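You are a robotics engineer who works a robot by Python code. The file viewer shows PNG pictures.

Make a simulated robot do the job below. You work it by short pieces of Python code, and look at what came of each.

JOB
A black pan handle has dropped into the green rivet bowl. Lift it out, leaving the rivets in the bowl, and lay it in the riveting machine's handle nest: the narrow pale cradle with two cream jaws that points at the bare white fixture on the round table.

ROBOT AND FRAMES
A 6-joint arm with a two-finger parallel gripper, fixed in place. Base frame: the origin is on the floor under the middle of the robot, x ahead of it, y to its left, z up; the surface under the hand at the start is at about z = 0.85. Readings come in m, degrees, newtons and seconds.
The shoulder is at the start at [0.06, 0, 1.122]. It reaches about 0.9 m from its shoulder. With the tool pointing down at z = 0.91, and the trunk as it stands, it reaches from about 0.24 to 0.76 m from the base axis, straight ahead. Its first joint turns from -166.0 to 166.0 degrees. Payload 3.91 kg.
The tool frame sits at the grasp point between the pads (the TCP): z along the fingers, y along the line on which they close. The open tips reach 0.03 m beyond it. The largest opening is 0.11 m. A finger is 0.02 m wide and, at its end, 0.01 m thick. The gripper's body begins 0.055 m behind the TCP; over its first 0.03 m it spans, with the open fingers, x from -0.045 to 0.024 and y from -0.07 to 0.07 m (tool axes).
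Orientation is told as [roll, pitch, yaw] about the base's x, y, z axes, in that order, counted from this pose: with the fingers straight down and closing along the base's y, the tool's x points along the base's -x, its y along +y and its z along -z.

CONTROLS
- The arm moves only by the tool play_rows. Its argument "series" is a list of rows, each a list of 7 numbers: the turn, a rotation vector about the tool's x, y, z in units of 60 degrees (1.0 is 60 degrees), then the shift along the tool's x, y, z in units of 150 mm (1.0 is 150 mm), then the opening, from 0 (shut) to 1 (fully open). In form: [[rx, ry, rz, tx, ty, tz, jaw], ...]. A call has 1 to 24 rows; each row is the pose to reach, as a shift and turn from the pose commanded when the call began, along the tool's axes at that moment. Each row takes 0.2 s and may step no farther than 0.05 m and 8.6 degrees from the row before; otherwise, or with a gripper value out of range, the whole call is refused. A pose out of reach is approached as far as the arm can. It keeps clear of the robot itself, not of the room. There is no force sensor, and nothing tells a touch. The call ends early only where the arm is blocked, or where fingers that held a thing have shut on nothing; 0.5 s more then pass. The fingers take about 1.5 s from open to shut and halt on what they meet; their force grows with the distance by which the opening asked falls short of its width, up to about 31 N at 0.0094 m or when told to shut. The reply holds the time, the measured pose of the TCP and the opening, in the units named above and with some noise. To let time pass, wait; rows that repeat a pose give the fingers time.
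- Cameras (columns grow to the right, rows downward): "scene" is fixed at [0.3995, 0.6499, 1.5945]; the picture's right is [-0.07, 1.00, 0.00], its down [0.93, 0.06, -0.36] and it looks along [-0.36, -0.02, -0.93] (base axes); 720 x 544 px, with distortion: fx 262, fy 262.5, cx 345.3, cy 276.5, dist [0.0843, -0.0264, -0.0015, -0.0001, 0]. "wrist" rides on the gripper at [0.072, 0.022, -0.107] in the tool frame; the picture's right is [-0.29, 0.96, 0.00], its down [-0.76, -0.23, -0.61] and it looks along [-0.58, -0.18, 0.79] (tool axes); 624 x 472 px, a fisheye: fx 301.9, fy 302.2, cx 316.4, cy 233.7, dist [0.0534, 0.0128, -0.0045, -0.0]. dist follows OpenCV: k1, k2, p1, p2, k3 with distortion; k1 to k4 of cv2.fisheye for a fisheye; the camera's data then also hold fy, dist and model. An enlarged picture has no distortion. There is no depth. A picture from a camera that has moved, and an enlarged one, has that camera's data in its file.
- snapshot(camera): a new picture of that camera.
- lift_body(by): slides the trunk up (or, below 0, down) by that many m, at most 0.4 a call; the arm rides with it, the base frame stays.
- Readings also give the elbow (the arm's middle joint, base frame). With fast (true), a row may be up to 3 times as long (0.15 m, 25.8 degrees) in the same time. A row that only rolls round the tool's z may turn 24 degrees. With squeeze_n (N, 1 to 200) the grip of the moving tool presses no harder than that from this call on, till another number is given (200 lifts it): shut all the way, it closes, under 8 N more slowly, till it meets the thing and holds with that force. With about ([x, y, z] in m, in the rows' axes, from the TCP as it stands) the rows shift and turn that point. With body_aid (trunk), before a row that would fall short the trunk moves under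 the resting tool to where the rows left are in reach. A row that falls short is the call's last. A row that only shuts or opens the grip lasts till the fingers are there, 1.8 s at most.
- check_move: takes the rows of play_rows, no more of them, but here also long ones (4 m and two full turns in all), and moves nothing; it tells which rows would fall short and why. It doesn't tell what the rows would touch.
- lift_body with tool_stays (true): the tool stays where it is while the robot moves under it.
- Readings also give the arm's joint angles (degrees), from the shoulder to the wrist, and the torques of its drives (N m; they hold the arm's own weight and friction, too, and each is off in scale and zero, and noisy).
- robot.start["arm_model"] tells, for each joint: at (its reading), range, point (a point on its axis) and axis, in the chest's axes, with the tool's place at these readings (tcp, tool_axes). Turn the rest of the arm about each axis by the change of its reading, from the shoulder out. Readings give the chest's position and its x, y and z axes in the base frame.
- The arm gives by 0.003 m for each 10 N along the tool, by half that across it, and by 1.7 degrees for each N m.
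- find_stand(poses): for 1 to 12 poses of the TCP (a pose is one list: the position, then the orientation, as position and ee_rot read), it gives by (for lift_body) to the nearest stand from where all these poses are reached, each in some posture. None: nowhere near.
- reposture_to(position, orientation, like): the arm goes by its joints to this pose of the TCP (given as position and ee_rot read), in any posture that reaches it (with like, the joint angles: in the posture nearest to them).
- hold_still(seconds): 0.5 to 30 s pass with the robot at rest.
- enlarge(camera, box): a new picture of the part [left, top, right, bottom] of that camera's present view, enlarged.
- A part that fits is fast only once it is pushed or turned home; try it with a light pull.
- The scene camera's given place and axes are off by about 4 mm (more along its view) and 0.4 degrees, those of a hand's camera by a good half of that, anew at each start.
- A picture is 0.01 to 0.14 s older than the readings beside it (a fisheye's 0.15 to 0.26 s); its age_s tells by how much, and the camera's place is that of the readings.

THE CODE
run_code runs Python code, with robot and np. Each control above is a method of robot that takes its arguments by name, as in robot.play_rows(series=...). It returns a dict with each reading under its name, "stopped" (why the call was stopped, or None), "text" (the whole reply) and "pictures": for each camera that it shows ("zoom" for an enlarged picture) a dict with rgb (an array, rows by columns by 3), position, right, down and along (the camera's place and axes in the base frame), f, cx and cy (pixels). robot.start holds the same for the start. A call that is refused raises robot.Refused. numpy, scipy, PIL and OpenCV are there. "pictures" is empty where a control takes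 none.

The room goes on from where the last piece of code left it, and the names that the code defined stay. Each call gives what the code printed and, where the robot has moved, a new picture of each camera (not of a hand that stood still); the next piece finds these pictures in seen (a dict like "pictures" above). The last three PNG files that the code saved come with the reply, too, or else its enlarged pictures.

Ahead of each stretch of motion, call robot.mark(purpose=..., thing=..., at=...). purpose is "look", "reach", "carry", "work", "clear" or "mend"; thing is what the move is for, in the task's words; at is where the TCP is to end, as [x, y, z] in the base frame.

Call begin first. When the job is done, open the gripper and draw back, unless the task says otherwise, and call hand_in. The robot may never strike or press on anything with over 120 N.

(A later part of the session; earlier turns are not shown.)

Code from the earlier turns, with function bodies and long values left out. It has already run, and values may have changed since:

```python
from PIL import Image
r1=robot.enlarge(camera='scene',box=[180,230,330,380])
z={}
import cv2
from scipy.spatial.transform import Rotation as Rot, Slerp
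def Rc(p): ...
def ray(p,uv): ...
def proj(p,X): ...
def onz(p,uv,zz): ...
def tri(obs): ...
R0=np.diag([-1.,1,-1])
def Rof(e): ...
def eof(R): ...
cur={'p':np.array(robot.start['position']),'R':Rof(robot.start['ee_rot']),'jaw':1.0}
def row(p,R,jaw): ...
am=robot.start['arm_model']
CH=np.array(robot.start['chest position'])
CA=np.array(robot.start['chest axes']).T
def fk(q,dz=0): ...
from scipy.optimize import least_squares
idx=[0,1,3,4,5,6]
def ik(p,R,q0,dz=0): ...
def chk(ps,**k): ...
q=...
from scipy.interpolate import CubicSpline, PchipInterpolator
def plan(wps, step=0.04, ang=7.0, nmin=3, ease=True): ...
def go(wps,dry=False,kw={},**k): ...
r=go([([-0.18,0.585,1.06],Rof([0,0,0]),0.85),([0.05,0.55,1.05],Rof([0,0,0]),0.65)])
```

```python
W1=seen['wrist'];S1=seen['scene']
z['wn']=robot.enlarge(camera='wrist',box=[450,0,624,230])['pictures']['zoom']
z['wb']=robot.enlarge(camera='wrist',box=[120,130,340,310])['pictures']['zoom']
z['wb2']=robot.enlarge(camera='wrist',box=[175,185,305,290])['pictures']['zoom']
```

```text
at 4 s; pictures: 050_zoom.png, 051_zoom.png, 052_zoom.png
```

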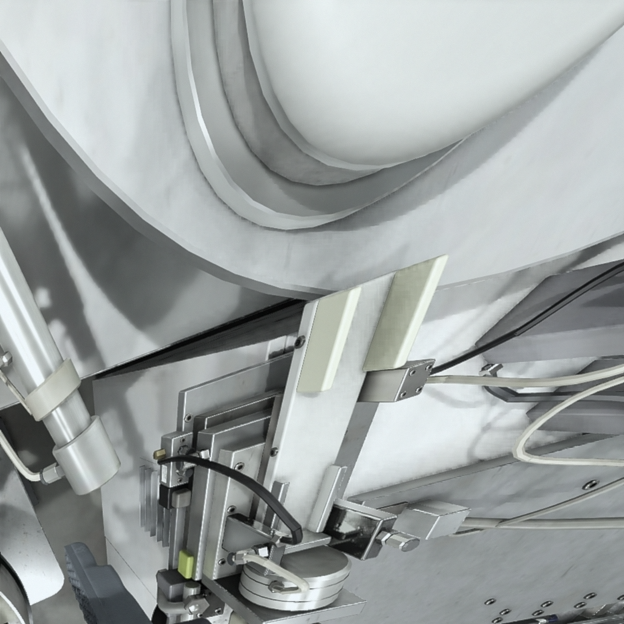

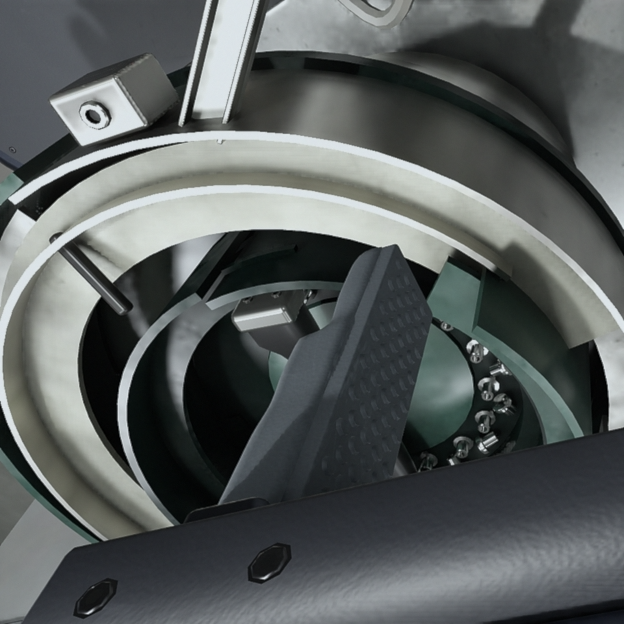

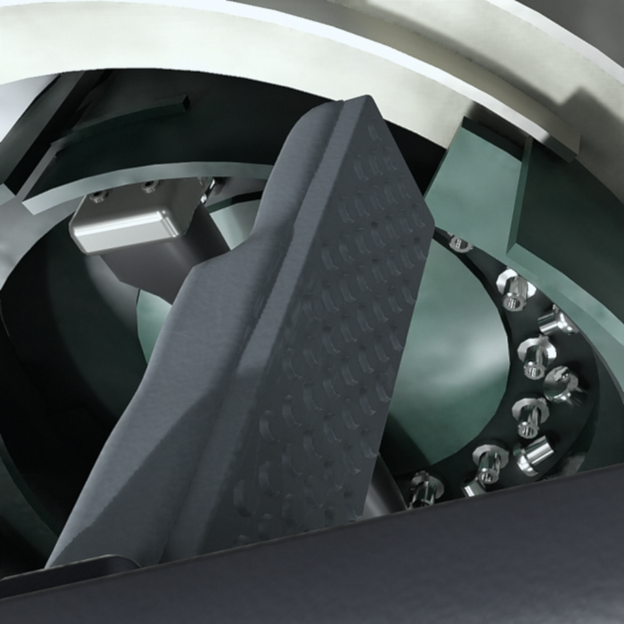

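```python
wn=z['wn'];n=z['n'];wb=z['wb'];wb2=z['wb2'];h=z['h'];b1=r1['pictures']['zoom']
for name,a,b in [('jawL front',(357,288),(300,82)),('jawL rear',(326,388),(302,172)),('jawR front',(443,257),(390,86)),('jawR rear',(401,366),(393,178)),('jawR rear bottom',(364,371),(376,198)),('screw1',(299,342),(282,143)),('screw2',(274,451),(283,277)),('post',(416,380),(428,205)),('railL',(285,484),(299,312)),('railR',(342,467),(391,318)),('bolt',(411,544),(461,376)),('brass',(158,455),(146,345)),('elbow fitting',(241,558),(208,378))]:
    print(name,tri([(wn,a),(n,b)]))
print('cyl end',tri([(wn,(98,478)),(z['m'],(507,458))]))
print('box nut',tri([(wb,(93,116)),(b1,(391,30))]))
print('pin end',tri([(wb,(124,310)),(h,(258,37))]))
print('ferrule L',tri([(wb2,(78,238)),(z['h1'],(288,152))]))
print('ferrule R',tri([(wb2,(168,226)),(z['h1'],(397,160))]))
print('inner wall end',tri([(wb2,(29,207)),(z['h1'],(274,88))]))
print('green tip',tri([(wb2,(528,138)),(h,(590,86))]))
print('green tip2',tri([(wb2,(465,118)),(h,(580,97))]),tri([(wb2,(425,197)),(h,(527,135))]))
for a,b in [((514,300),(511,262)),((535,368),(517,316)),((528,430),(499,376)),((487,475),(465,426)),((514,300),(479,217)),((535,368),(511,262)),((528,430),(517,316)),((487,475),(499,376))]:
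    print('rivet',tri([(wb2,a),(h,b)]))
print('outer rim',tri([(wb,(14,200)),(b1,(326,44))]))
```

```text
jawL front (array([-0.0091,  0.7889,  0.8966]), [0.0006, 0.0006])
jawL rear (array([0.0384, 0.7892, 0.8962]), [0.0, 0.0])
jawR front (array([-0.0092,  0.8306,  0.8971]), [0.0002, 0.0002])
jawR rear (array([0.0393, 0.8305, 0.8981]), [0.0003, 0.0003])
jawR rear bottom (array([0.0396, 0.8277, 0.8772]), [0.0003, 0.0003])
screw1 (array([0.0095, 0.7849, 0.8688]), [0.0003, 0.0003])
screw2 (array([0.0795, 0.7854, 0.8688]), [0.0, 0.0])
post (array([0.0512, 0.8464, 0.8961]), [0.0001, 0.0001])
railL (array([0.1037, 0.7891, 0.8849]), [0.0004, 0.0004])
railR (array([0.1032, 0.831 , 0.884 ]), [0.0001, 0.0001])
bolt (array([0.1515, 0.8439, 0.9436]), [0.0002, 0.0002])
brass (array([0.0795, 0.7326, 0.7704]), [0.0004, 0.0004])
elbow fitting (array([0.148 , 0.7453, 0.9131]), [0.0005, 0.0005])
cyl end (array([0.041 , 0.625 , 0.9314]), [0.0, 0.0])
box nut (array([0.0213, 0.3826, 0.8983]), [0.0005, 0.0005])
pin end (array([0.0966, 0.3377, 0.8953]), [0.0005, 0.0005])
ferrule L (array([0.1194, 0.3752, 0.8891]), [0.0001, 0.0001])
ferrule R (array([0.1209, 0.3999, 0.8922]), [0.0, 0.0])
inner wall end (array([0.1064, 0.3711, 0.8924]), [0.0002, 0.0002])
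green tip (array([0.1154, 0.4904, 0.9068]), [0.0049, 0.0049])
green tip2 (array([0.1139, 0.4788, 0.892 ]), [0.0005, 0.0005]) (array([0.1322, 0.4598, 0.8902]), [0.0016, 0.0016])
rivet (array([0.1822, 0.4587, 0.8694]), [0.0041, 0.0041])
rivet (array([0.205 , 0.4608, 0.8709]), [0.0002, 0.0002])
rivet (array([0.2293, 0.4528, 0.8675]), [0.0037, 0.0037])
rivet (array([0.2486, 0.4361, 0.8612]), [0.008, 0.008])
rivet (array([0.1706, 0.4563, 0.8878]), [0.0127, 0.0127])
rivet (array([0.1889, 0.4645, 0.8921]), [0.0038, 0.0038])
rivet (array([0.2096, 0.4623, 0.8905]), [0.0036, 0.0036])
rivet (array([0.2305, 0.4489, 0.881 ]), [0.0111, 0.0111])
outer rim (array([0.0394, 0.3336, 0.9005]), [0.0001, 0.0001])
at 4 s; pictures: none, as the robot has not moved
```

```python
q0=r['joint angles'];print(fk(q0)[0],r['position'])
def sim(wps,q,dz=0,p0=None,Rr=None,n=6):
    p0=cur['p'] if p0 is None else p0;Rr=cur['R'] if Rr is None else Rr
    for p,e in wps:
        R1=Rof(e);sl=Slerp([0,1],Rot.from_matrix([Rr,R1]))
        for t in np.linspace(0,1,n+1)[1:]:
            pp=np.array(p0)*(1-t)+t*np.array(p);q,er=ik(pp,sl(t).as_matrix(),q,dz);print(pp.round(3),q,er)
        p0=p;Rr=R1;print()
W=[([0.195,0.345,0.975],[31,0,0]),([0.195,0.375,0.90],[31,0,0]),([0.195,0.385,0.99],[31,0,0]),([0.07,0.79,0.98],[31,0,0]),([0.065,0.798,0.912],[31,0,0])]
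sim(W,q0,n=5)
chk(W)
for roll in (28,29,30,31,32,33):
    chk([([0.065,0.75,0.98],[roll,0,0]),([0.065,0.802,0.95],[roll,0,0]),([0.065,0.802,0.912],[roll,0,0])])
```

```text
[0.05263081 0.54578541 1.05150063] [0.0509, 0.5461, 1.05]
[0.079 0.509 1.035] [-87.8  38.8   0.   79.4   0.3  55.6  87.6] 0.0
[0.108 0.468 1.02 ] [-83.6  33.    0.   93.3   2.1  41.4  82.2] 0.0
[0.137 0.427 1.005] [-78.   28.8   0.  105.4   8.2  27.8  71.4] 0.0
[0.166 0.386 0.99 ] [-70.5  26.6   0.  115.8  30.1  16.2  43.1] 0.0
[0.195 0.345 0.975] [-60.6  27.    0.  124.2  85.4  14.7 -21.1] 0.0

[0.195 0.351 0.96 ] [-61.2  30.4   0.  123.5  96.4  14.5 -31.9] 0.0
[0.195 0.357 0.945] [-61.7  33.8   0.  122.6 106.6  14.7 -41.9] 0.0
[0.195 0.363 0.93 ] [-62.3  37.2   0.  121.6 115.5  15.4 -50.6] 0.0
[0.195 0.369 0.915] [-62.8  40.5   0.  120.4 122.9  16.2 -57.7] 0.0
[0.195 0.375 0.9  ] [-63.4  43.7   0.  119.1 128.8  17.2 -63.4] 0.0

[0.195 0.377 0.918] [-63.5  40.2   0.  119.2 119.5  15.3 -53.6] 0.0
[0.195 0.379 0.936] [-63.7  36.9   0.  119.  107.5  13.8 -40.9] 0.0
[0.195 0.381 0.954] [-63.9  33.6   0.  118.7  93.   13.1 -25.9] 0.0
[0.195 0.383 0.972] [-64.   30.5   0.  118.2  77.6  13.3  -9.9] 0.0
[0.195 0.385 0.99 ] [-64.2  27.5   0.  117.5  63.6  14.5   4.7] 0.0

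[0.17  0.466 0.988] [-73.   34.4   0.  105.1  39.6  13.6  36.5] 0.0
[0.145 0.547 0.986] [-79.1  42.2   0.   90.5  18.7  17.7  62.8] 0.0
[0.12  0.628 0.984] [-83.5  51.1   0.   73.2   7.9  25.1  77.2] 0.0
[0.095 0.709 0.982] [-86.7  62.    0.   51.4   2.9  35.7  84.8] 0.0
[0.07 0.79 0.98] [-89.2  79.4   0.   16.1   0.5  53.5  89. ] 0.0

[0.069 0.792 0.966] [-89.3  80.9   0.   15.3   0.5  52.8  89.1] 0.0
[0.068 0.793 0.953] [-89.4  82.6   0.   14.3   0.4  52.2  89.2] 0.0
[0.067 0.795 0.939] [-89.4  84.3   0.   13.    0.4  51.7  89.3] 0.0
[0.066 0.796 0.926] [-89.5  86.2   0.   11.4   0.3  51.4  89.4] 0.0
[0.065 0.798 0.912] [-89.6  88.2   0.    9.5   0.3  51.3  89.5] 0.0

[([0.195, 0.345, 0.975], [31, 0, 0]), ([0.195, 0.375, 0.9], [31, 0, 0]), ([0.195, 0.385, 0.99], [31, 0, 0]), ([0.07, 0.79, 0.98], [31, 0, 0]), ([0.065, 0.798, 0.912], [31, 0, 0])] 
     every row is in reach
[([0.065, 0.75, 0.98], [28, 0, 0]), ([0.065, 0.802, 0.95], [28, 0, 0]), ([0.065, 0.802, 0.912], [28, 0, 0])] 
     would fall short: row 2, 3 (row 2: joint 3 at its end (1 is at the shoulder); short by 0.005 m and 0.0 degrees; no clear posture reaches the last pose from here; it does with the tool turned by [30.0, 0.0, 0.0] degrees about the base axes; with body_aid the robot looks for a place from which the rows are in reach)
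[([0.065, 0.75, 0.98], [29, 0, 0]), ([0.065, 0.802, 0.95], [29, 0, 0]), ([0.065, 0.802, 0.912], [29, 0, 0])] 
     every row is in reach
[([0.065, 0.75, 0.98], [30, 0, 0]), ([0.065, 0.802, 0.95], [30, 0, 0]), ([0.065, 0.802, 0.912], [30, 0, 0])] 
     every row is in reach
[([0.065, 0.75, 0.98], [31, 0, 0]), ([0.065, 0.802, 0.95], [31, 0, 0]), ([0.065, 0.802, 0.912], [31, 0, 0])] 
     every row is in reach
[([0.065, 0.75, 0.98], [32, 0, 0]), ([0.065, 0.802, 0.95], [32, 0, 0]), ([0.065, 0.802, 0.912], [32, 0, 0])] 
     every row is in reach
[([0.065, 0.75, 0.98], [33, 0, 0]), ([0.065, 0.802, 0.95], [33, 0, 0]), ([0.065, 0.802, 0.912], [33, 0, 0])] 
     every row is in reach
at 4 s; pictures: scene, wrist
```

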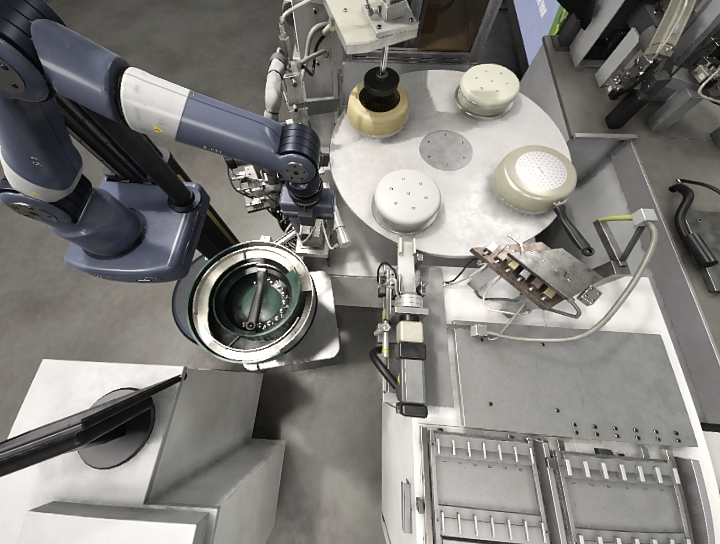

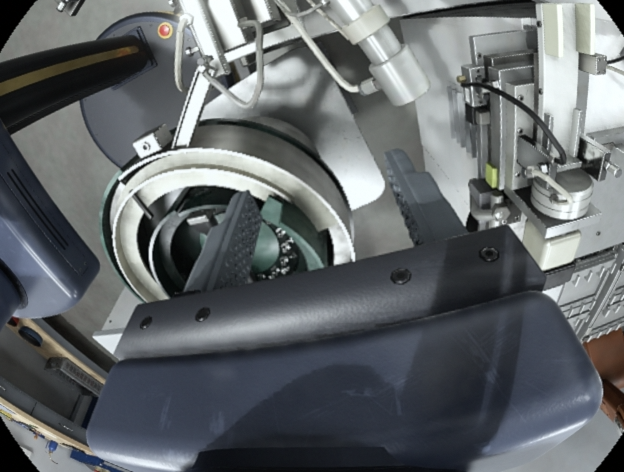

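```python
robot.mark(purpose='reach',thing='black pan handle',at=[0.198,0.345,0.968])
r=go([([0.198,0.345,0.968],Rof([30,0,0]),0.45)],step=0.028)
W2=robot.snapshot(camera='wrist')['pictures']['wrist']
z['g']=robot.enlarge(camera='wrist',box=[170,0,450,290])['pictures']['zoom']
z['hs']=robot.enlarge(camera='scene',box=[200,240,310,340])['pictures']['zoom']
```

```text
12 rows: every row is in reach
time: 6.6
position: [0.2004, 0.3434, 0.9683]
ee_rot: [29.8, 0.3, -0.1]
finger_gap: 0.049
joint angles: [-59.5, 28.0, 0.0, 123.6, 82.1, 15.0, -18.7]
joint torques: [0.5, -9.93, -0.46, -4.53, 0.1, -0.06, 0.11]
elbow: [0.1335, 0.1236, 1.4581]
joints allow a turn about the tool's z of: [190.0, -150.0]
trunk travel left (down, up): [-0.562, 0.028]
chest position: [-0.0006, 0.0013, 1.1234]
chest axes: [[1.0, 0.0, 0.0], [0.0, 1.0, -0.0011], [0.0, 0.0011, 1.0]]
at 7 s; pictures: scene, wrist, 064_zoom.png, 065_zoom.png
```

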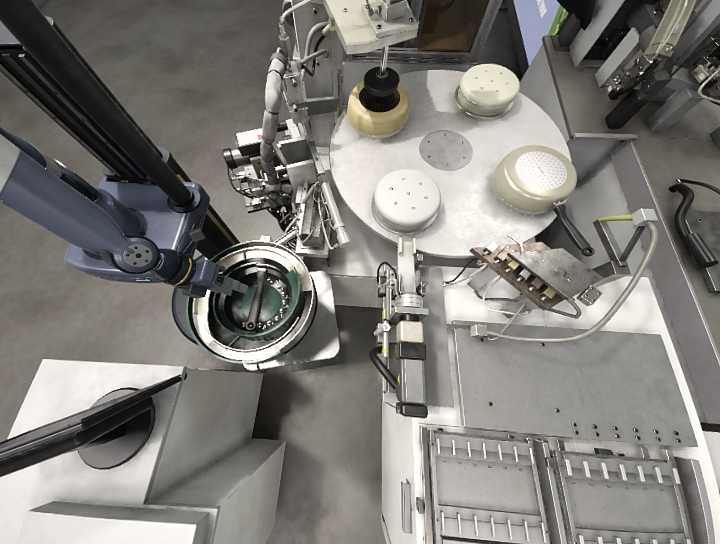

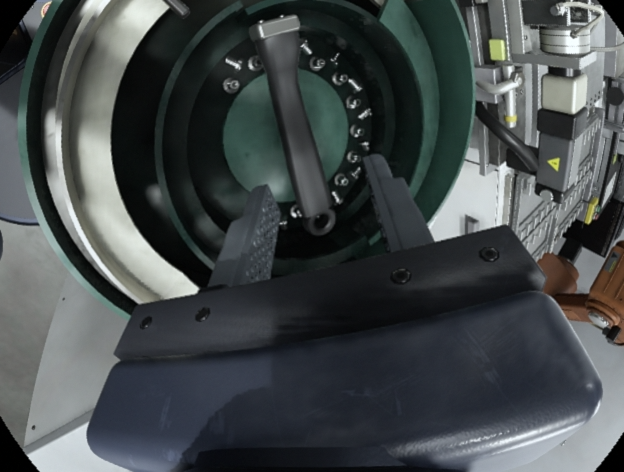

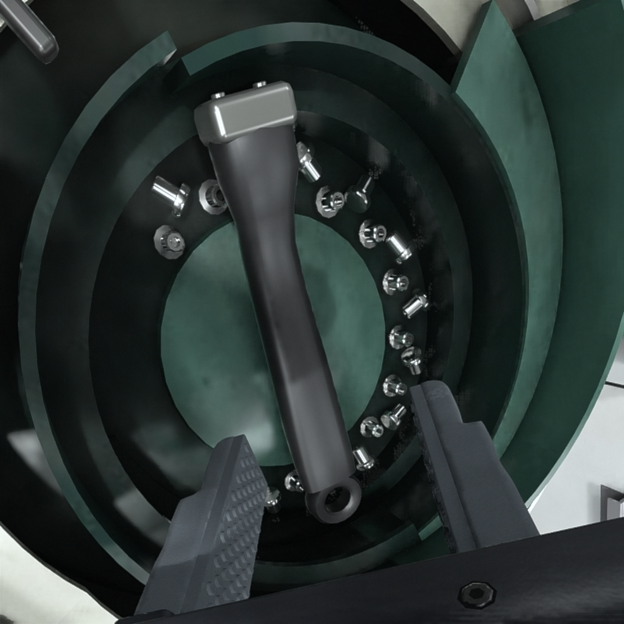

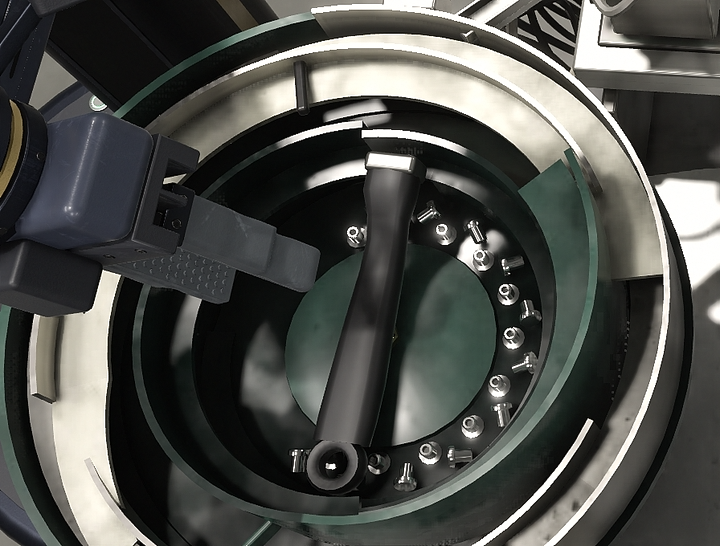

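```python
z['g1']=robot.enlarge(camera='wrist',box=[225,10,335,125])['pictures']['zoom']
z['g2']=robot.enlarge(camera='wrist',box=[245,115,370,245])['pictures']['zoom']
def save(p,name,g=0.6,s=1.5,pts=None,crop=None):
    im=(255*(p['rgb']/255.)**g).astype(np.uint8)
    im=cv2.resize(im,None,fx=s,fy=s,interpolation=cv2.INTER_CUBIC)
    for col,X in (pts or []):
        for u in proj(p,X):
            if np.all(np.abs(u)<5000): cv2.circle(im,(int(round((u[0]+.5)*s-.5)),int(round((u[1]+.5)*s-.5))),1,col,-1)
    Image.fromarray(im).save(name)
save(z['g1'],'a.png',s=1.5);save(z['g2'],'b.png',s=1.5);save(z['h'],'c.png',s=1.5)
```

```text
at 7 s; pictures: a.png, b.png, c.png
```

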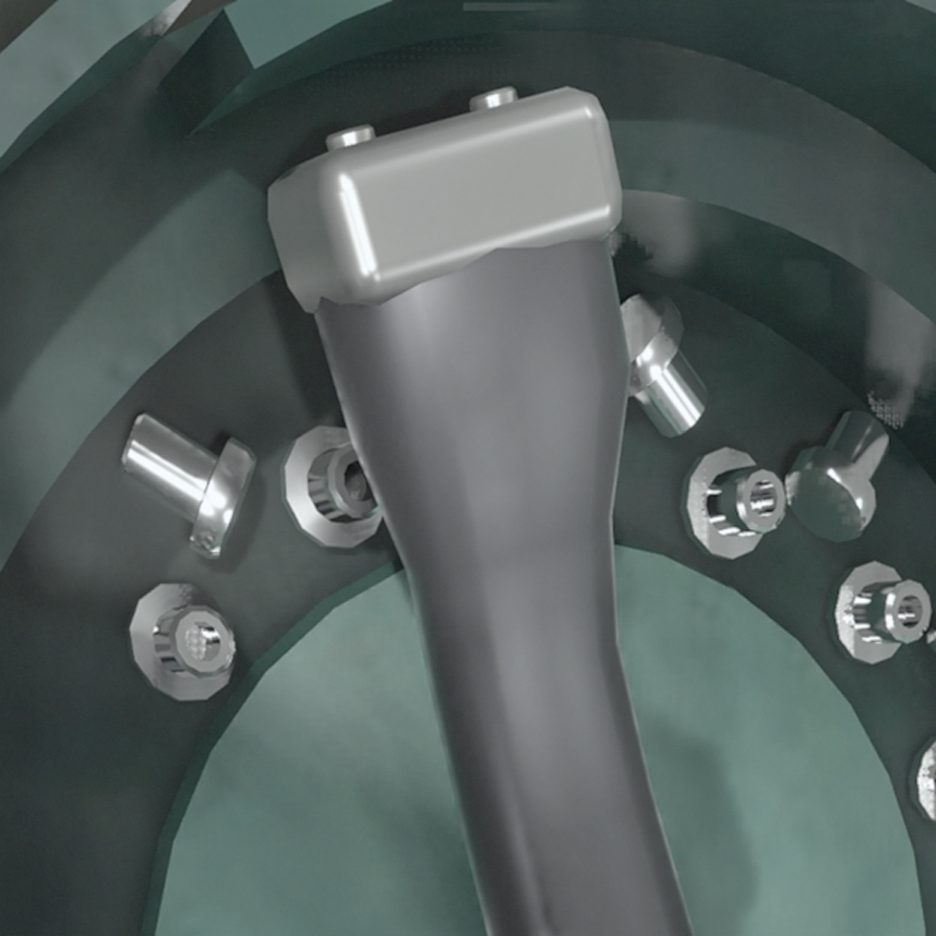

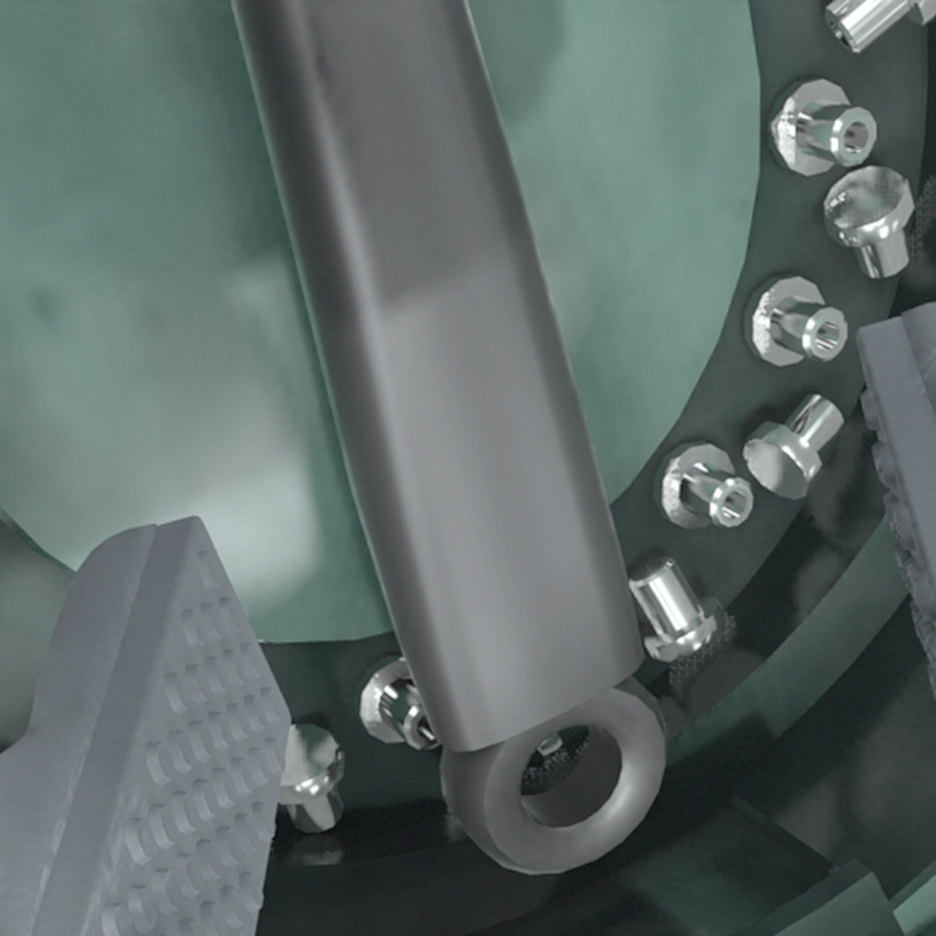

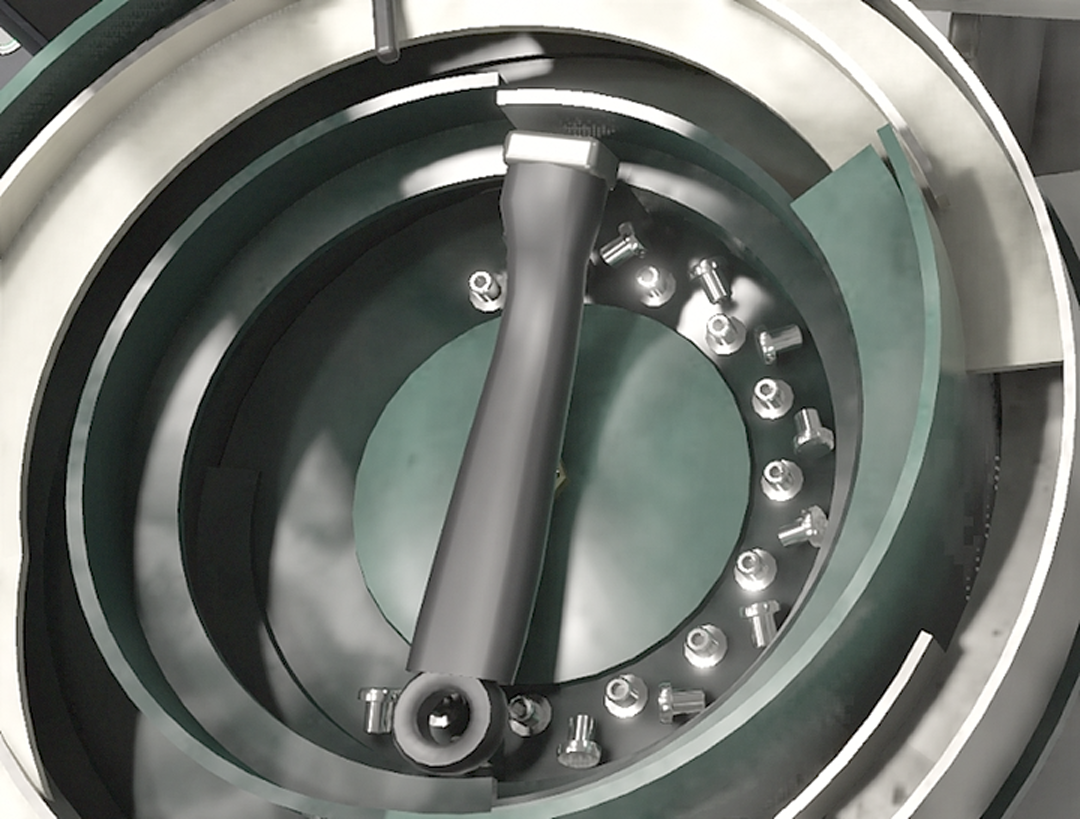

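```python
g1,g2=z['g1'],z['g2']
u=lambda a,s=1.5:(np.array(a,float)+.5)/s-.5
for name,p,a,b in [('ferrule top mid',g1,(478,188),(553,150)),('ferrule TL',g1,(345,172),(512,135)),('ferrule BR',g1,(612,210),(592,165)),('ring top ctr',g2,(571,777),(442,719)),
  ('rivet A top',g1,(203,641),(481,281)),('rivet B top',g1,(761,499),(651,278)),('rivet C top',g1,(910,611),(719,326)),('rivet D',g2,(855,137),(777,473)),('rivet E',g2,(826,333),(749,564)),('rivet F',g2,(732,502),(699,640)),('rivet F base',g2,(700,485),(706,647)),('rivet A base',g1,(182,642),(489,292)),('wall end',g1,(253,68),(497,104))]:
    print(name,tri([(p,u(a)),(h,u(b))]))
# silhouettes
sL=[(503,180),(500,210),(508,255),(505,300),(495,355),(475,420),(455,490),(435,560),(418,625),(408,668)]
sR=[(608,190),(603,215),(590,255),(584,300),(577,355),(566,420),(554,490),(542,560),(526,625),(513,683)]
wL=[(g1,q) for q in [(315,315),(345,415),(385,520),(410,585),(428,680),(455,790),(488,935)]]+[(g2,q) for q in [(232,0),(275,175),(315,335),(355,490),(400,640),(443,745)]]
wR=[(g1,q) for q in [(610,240),(628,365),(613,520),(618,640),(650,775),(693,935)]]+[(g2,q) for q in [(469,0),(515,170),(558,325),(598,480),(627,580),(643,662)]]
def dens(L,n=20):
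    out=[]
    for (p,a),(p2,b) in zip(L[:-1],L[1:]):
        if p is p2: out+= [ray(p,u(np.array(a)*(1-t)+t*np.array(b))) for t in np.linspace(0,1,n)]
    return np.array(out)
D={'sL':(h['position'],dens([(h,a) for a in sL])),'sR':(h['position'],dens([(h,a) for a in sR])),'wL':(g1['position'],dens(wL)),'wR':(g1['position'],dens(wR))}
prof=[]
for x in np.arange(0.13,0.265,0.01):
    c=np.array([0.385,0.878])
    for it in range(4):
        ln={}
        for k,(o,ds) in D.items():
            t=((c-o[1:])@ds[:,1:].T)/np.sum(ds[:,1:]**2,1);xs=o[0]+t*ds[:,0];d=ds[np.argmin(abs(xs-x))]
            nn=np.array([-d[2],d[1]]);nn/=np.linalg.norm(nn);ln[k]=(nn,nn@o[1:])
        A=np.array([ln['sL'][0]+ln['sR'][0],ln['wL'][0]+ln['wR'][0]]);c=np.linalg.solve(A,[ln['sL'][1]+ln['sR'][1],ln['wL'][1]+ln['wR'][1]])
    ws=2*abs(ln['sL'][0]@c-ln['sL'][1]);ww=2*abs(ln['wL'][0]@c-ln['wL'][1]);prof.append([x,*c,ws,ww])
    print(round(x,3),c.round(4),round(ws,4),round(ww,4),np.degrees(np.arctan2(A[:,1],A[:,0])).round(0))
```

```text
ferrule top mid (array([0.1196, 0.3898, 0.8918]), [0.0015, 0.0015])
ferrule TL (array([0.116 , 0.3779, 0.893 ]), [0.0018, 0.0018])
ferrule BR (array([0.1239, 0.4016, 0.8923]), [0.0012, 0.0012])
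ring top ctr (array([0.2764, 0.3814, 0.8649]), [0.0018, 0.0018])
rivet A top (array([0.1457, 0.361 , 0.8495]), [0.0015, 0.0015])
rivet B top (array([0.1509, 0.4185, 0.8757]), [0.0008, 0.0008])
rivet C top (array([0.1655, 0.4377, 0.8722]), [0.0022, 0.0022])
rivet D (array([0.2102, 0.4528, 0.8611]), [0.0101, 0.0101])
rivet E (array([0.2347, 0.4466, 0.855 ]), [0.0102, 0.0102])
rivet F (array([0.2549, 0.4325, 0.8456]), [0.0108, 0.0108])
rivet F base (array([0.255 , 0.4325, 0.8372]), [0.0107, 0.0107])
rivet A base (array([0.1458, 0.3606, 0.8406]), [0.0017, 0.0017])
wall end (array([0.1081, 0.3727, 0.8953]), [0.0016, 0.0016])
0.13 [0.3891 0.8839] 0.0284 0.0275 [-20.  23.]
0.14 [0.3885 0.881 ] 0.0262 0.0242 [-20.  22.]
0.15 [0.3883 0.8754] 0.0219 0.0216 [-20.  22.]
0.16 [0.3879 0.8714] 0.0213 0.0213 [-20.  21.]
0.17 [0.3876 0.8693] 0.0217 0.022 [-20.  21.]
0.18 [0.3871 0.8679] 0.0223 0.0232 [-20.  21.]
0.19 [0.3865 0.8673] 0.0235 0.024 [-20.  21.]
0.2 [0.3859 0.8668] 0.0244 0.0251 [-20.  20.]
0.21 [0.3853 0.866 ] 0.0254 0.0262 [-20.  20.]
0.22 [0.3848 0.8653] 0.0263 0.027 [-20.  20.]
0.23 [0.3842 0.8647] 0.0273 0.0275 [-20.  20.]
0.24 [0.3836 0.8645] 0.0275 0.028 [-20.  20.]
0.25 [0.3831 0.8647] 0.0275 0.0283 [-20.  20.]
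0.26 [0.3827 0.8645] 0.0276 0.0273 [-20.  19.]
at 7 s; pictures: none, as the robot has not moved
```

```python
sc=[(481,281),(651,278),(719,326),(767,392),(777,473),(749,564),(699,640),(621,690),(524,708)]
for p,a in [(g1,(203,641)),(g1,(358,480)),(g1,(761,499)),(g1,(910,611)),(g2,(855,137)),(g2,(826,333)),(g2,(732,502)),(g2,(425,728))]:
    res=sorted([(tri([(p,u(a)),(h,u(b))])[1][0],b,tri([(p,u(a)),(h,u(b))])[0].tolist()) for b in sc])
    print(a,res[:3])
print()
for a in [(514,300),(535,368),(528,430),(487,475)]:
    res=sorted([(tri([(wb2,a),(h,u(b))])[1][0],b,tri([(wb2,a),(h,u(b))])[0].tolist()) for b in sc]);print(a,res[:2])
# dome rim circle fit
ds=[(h,u(q)) for q in [(353,505),(368,432),(412,372),(480,322),(620,307),(690,341),(735,398),(752,480),(738,552),(700,610),(630,662),(560,683),(385,610)]]
dw=[(g1,u(q)) for q in [(145,930),(165,830),(215,715),(290,625),(390,565),(630,545),(720,577),(800,640),(880,755),(918,880)]]+[(g2,u(q)) for q in [(760,90),(750,240),(715,365),(660,455),(350,640),(270,640),(50,555)]]
def f(x): return [np.linalg.norm(onz(p,q,x[2])[:2]-x[:2])-x[3] for p,q in ds+dw]
s=least_squares(f,[0.2,0.39,0.85,0.055]);print('dome rim',s.x.round(4),np.round(s.fun,4))
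for zz in (0.845,0.85,0.855,0.86): print('nut',onz(h,u((562,478)),zz).round(4))
# finger tips in scene view against the readings
Rm=Rof(r['ee_rot']);pm=np.array(r['position'])
tips=[pm+Rm@np.array([sx*0.01,sy*yy,0.03]) for sx in(-1,1) for sy in (-1,1) for yy in (0.0245,0.0345)]
save(z['hs'],'a.png',s=2,pts=[((255,0,0),tips)])
z['ft']=robot.enlarge(camera='wrist',box=[190,130,450,310])['pictures']['zoom']
save(z['ft'],'b.png',s=2,pts=[((255,0,0),tips)])
```

```text
(203, 641) [(0.0015, (481, 281), [0.1457, 0.361, 0.8495]), (0.004, (777, 473), [0.1538, 0.4065, 0.6693]), (0.0115, (749, 564), [0.1684, 0.4036, 0.6462])]
(358, 480) [(0.0018, (767, 392), [0.141, 0.4209, 0.7419]), (0.0028, (719, 326), [0.1358, 0.4104, 0.7799]), (0.0031, (651, 278), [0.1343, 0.3979, 0.8171])]
(761, 499) [(0.0008, (651, 278), [0.1509, 0.4185, 0.8757]), (0.0016, (719, 326), [0.1545, 0.4327, 0.8494]), (0.0063, (767, 392), [0.1614, 0.4446, 0.8236])]
(910, 611) [(0.0019, (767, 392), [0.1733, 0.4499, 0.8494]), (0.0022, (719, 326), [0.1655, 0.4377, 0.8722]), (0.0026, (651, 278), [0.1608, 0.4233, 0.8952])]
(855, 137) [(0.0018, (749, 564), [0.2243, 0.4528, 0.8494]), (0.0029, (481, 281), [0.1811, 0.3949, 0.9432]), (0.0101, (777, 473), [0.2102, 0.4528, 0.8611])]
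(826, 333) [(0.0017, (699, 640), [0.2468, 0.4424, 0.8491]), (0.0098, (481, 281), [0.1873, 0.3914, 0.9465]), (0.0102, (749, 564), [0.2347, 0.4466, 0.855])]
(732, 502) [(0.0014, (621, 690), [0.2624, 0.4228, 0.8484]), (0.0108, (699, 640), [0.2549, 0.4325, 0.8456]), (0.0126, (524, 708), [0.2634, 0.4092, 0.8617])]
(425, 728) [(0.0087, (524, 708), [0.2723, 0.3828, 0.8313]), (0.0213, (621, 690), [0.2703, 0.3955, 0.8213]), (0.0295, (481, 281), [0.1928, 0.3695, 0.9389])]

(514, 300) [(0.0002, (777, 473), [0.1979, 0.4546, 0.8461]), (0.0003, (749, 564), [0.2182, 0.4435, 0.8171])]
(535, 368) [(0.0001, (749, 564), [0.2249, 0.4509, 0.8455]), (0.0003, (777, 473), [0.2047, 0.461, 0.8713])]
(528, 430) [(0.0001, (699, 640), [0.2476, 0.4404, 0.8467]), (0.0005, (767, 392), [0.1934, 0.4659, 0.9099])]
(487, 475) [(0.0004, (621, 690), [0.2629, 0.4207, 0.8463]), (0.0025, (719, 326), [0.1842, 0.4592, 0.9336])]
dome rim [0.2037 0.3905 0.8403 0.0576] [ 0.0008  0.0012 -0.0002 -0.0008 -0.0023 -0.0025 -0.0023 -0.0015  0.0001
  0.0005  0.0008  0.0009  0.0005  0.0003  0.0006  0.0012  0.0014  0.0009
  0.0006  0.0011  0.001   0.0008  0.0003  0.0004  0.0003  0.0009  0.0003
 -0.0016 -0.002  -0.0017]
nut [0.2034 0.3932 0.845 ]
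nut [0.2047 0.3949 0.85  ]
nut [0.206  0.3966 0.855 ]
nut [0.2073 0.3983 0.86  ]
at 7 s; pictures: a.png, b.png
```

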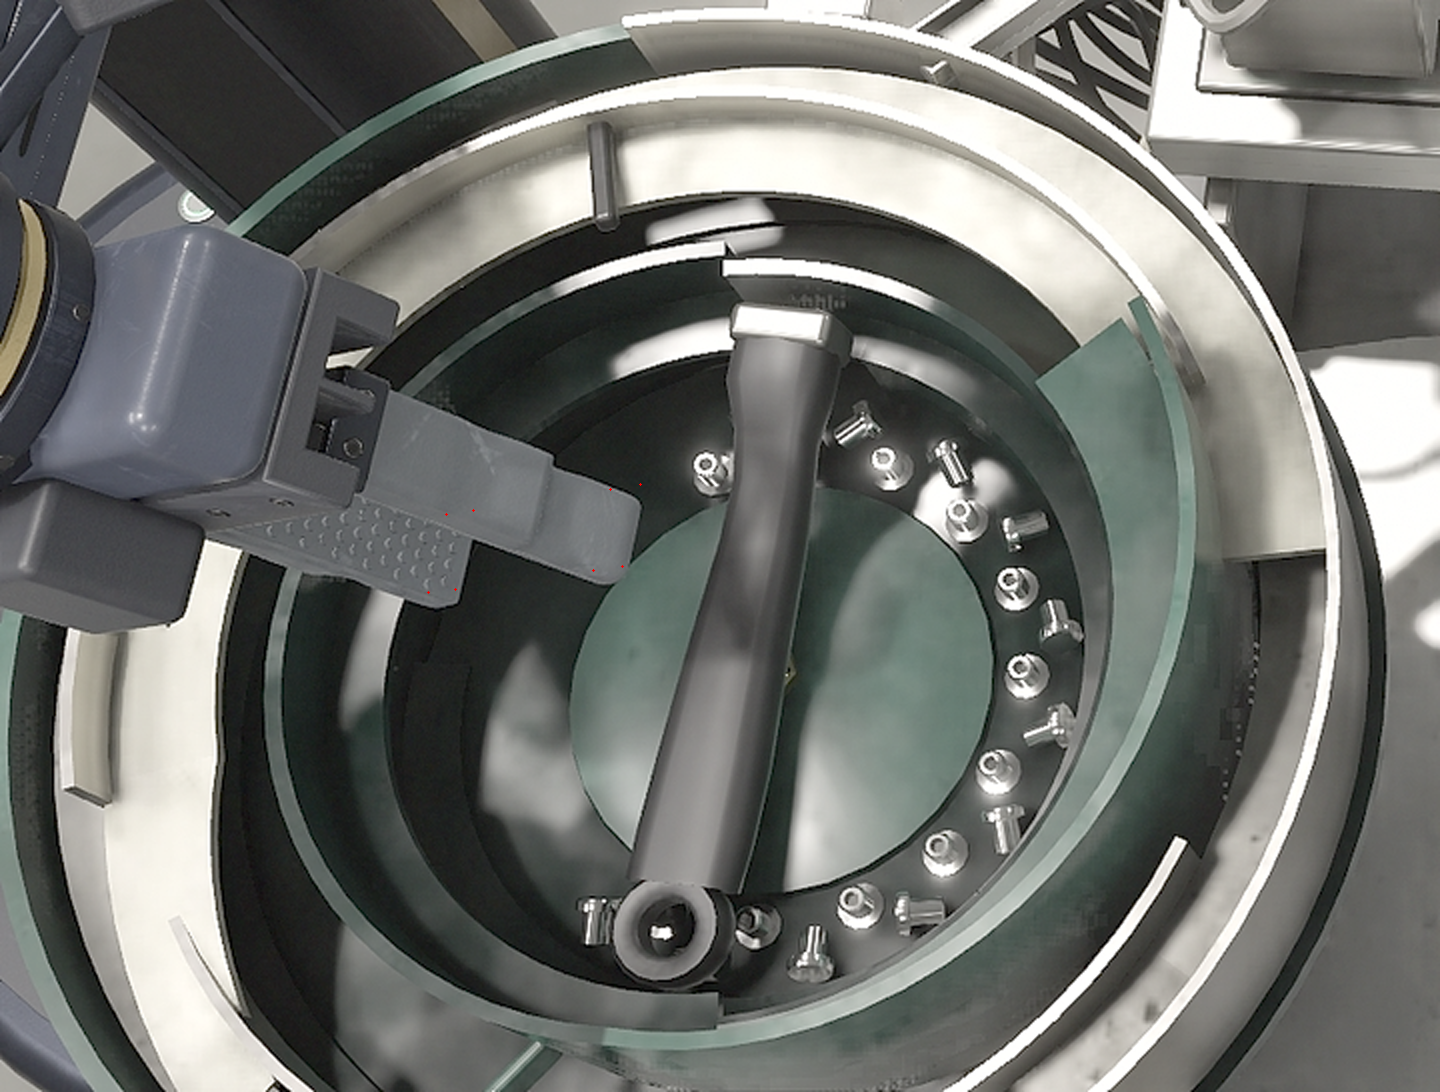

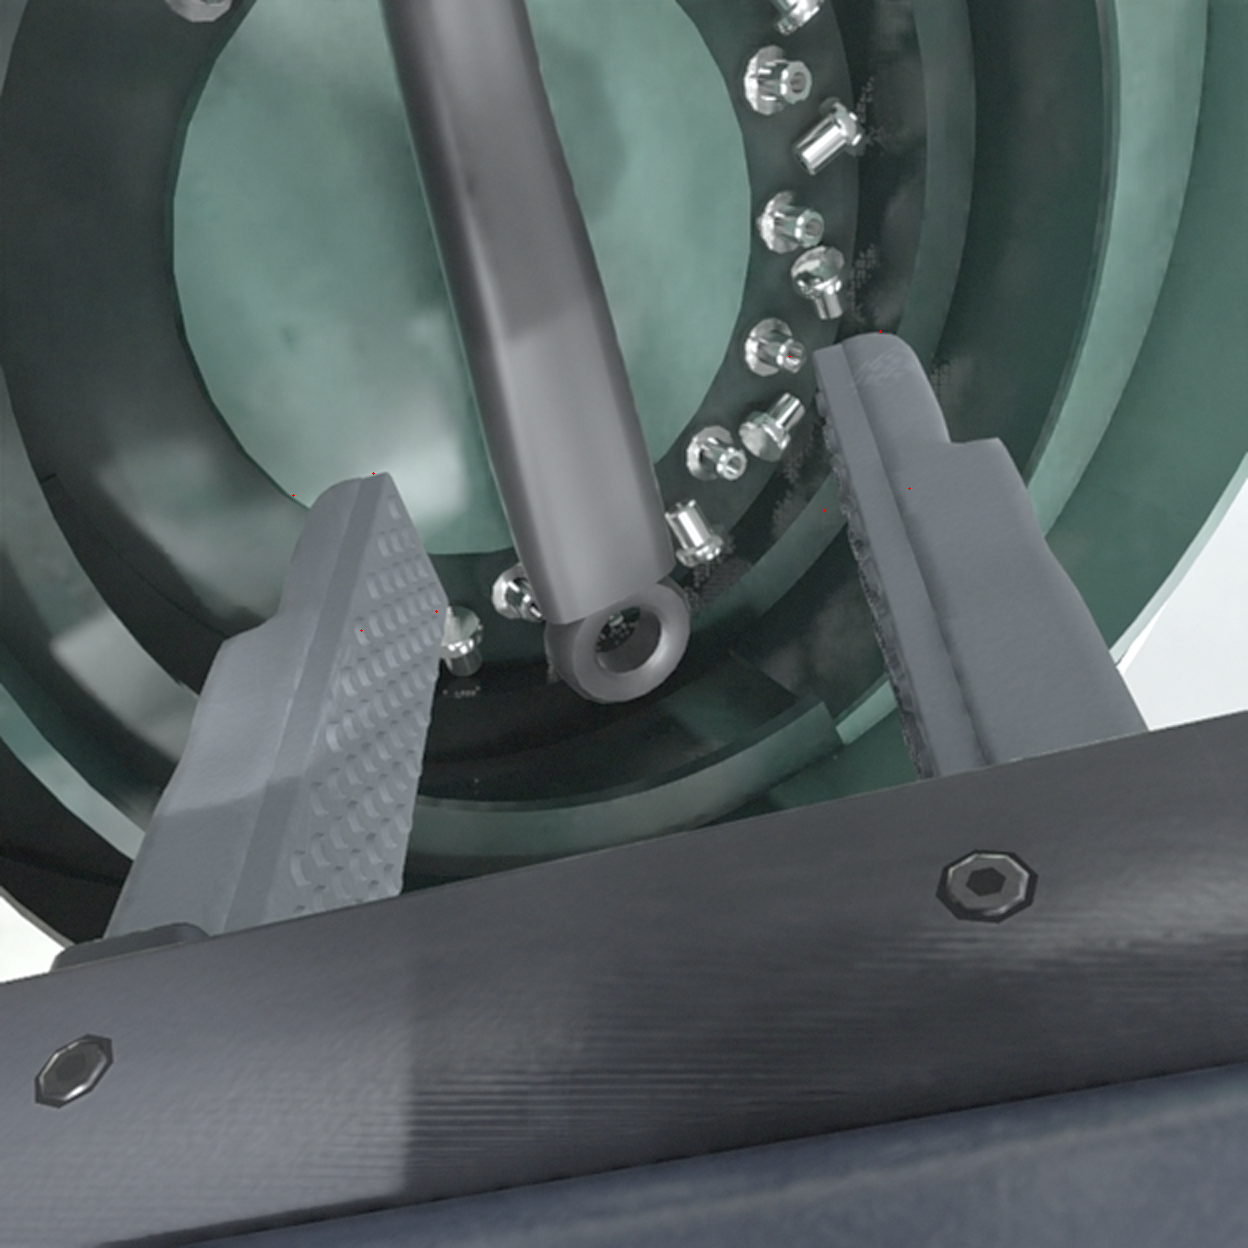

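```python
def totool(p,uv,zt,Rm=Rm,pm=pm):
    o=Rm.T@(p['position']-pm);d=Rm.T@ray(p,uv);return (o+d*(zt-o[2])/d[2]).round(4)
print('cam in tool',Rm.T@(W2['position']-pm))
print('rail',totool(W2,(137,302),-0.055),totool(W2,(508,226),-0.055))
print('tips',[totool(z['ft'],u(q,2),0.03) for q in [(388,473),(447,607),(813,350)]])
z['wl']=robot.enlarge(camera='wrist',box=[20,0,260,300])['pictures']['zoom']
save(z['wl'],'a.png',s=1.5,g=0.5);save(b1,'b.png',s=1.5,g=0.6)
z['gs']=robot.enlarge(camera='scene',box=[170,240,260,315])['pictures']['zoom']
box=[pm+Rm@np.array([xx,yy,-0.055]) for xx in (-0.018,0.018) for yy in np.arange(-0.07,0.071,0.01)]
save(z['gs'],'c.png',s=1.5,pts=[((255,0,0),box+tips)])
```

```text
cam in tool [ 0.07198551  0.02194873 -0.1071909 ]
rail [ 0.0247 -0.0492 -0.055 ] [ 0.0226  0.0553 -0.055 ]
tips [array([ 0.0095, -0.0228,  0.03  ]), array([-0.0099, -0.0229,  0.03  ]), array([0.0099, 0.0272, 0.03  ])]
at 7 s; pictures: a.png, b.png, c.png
```

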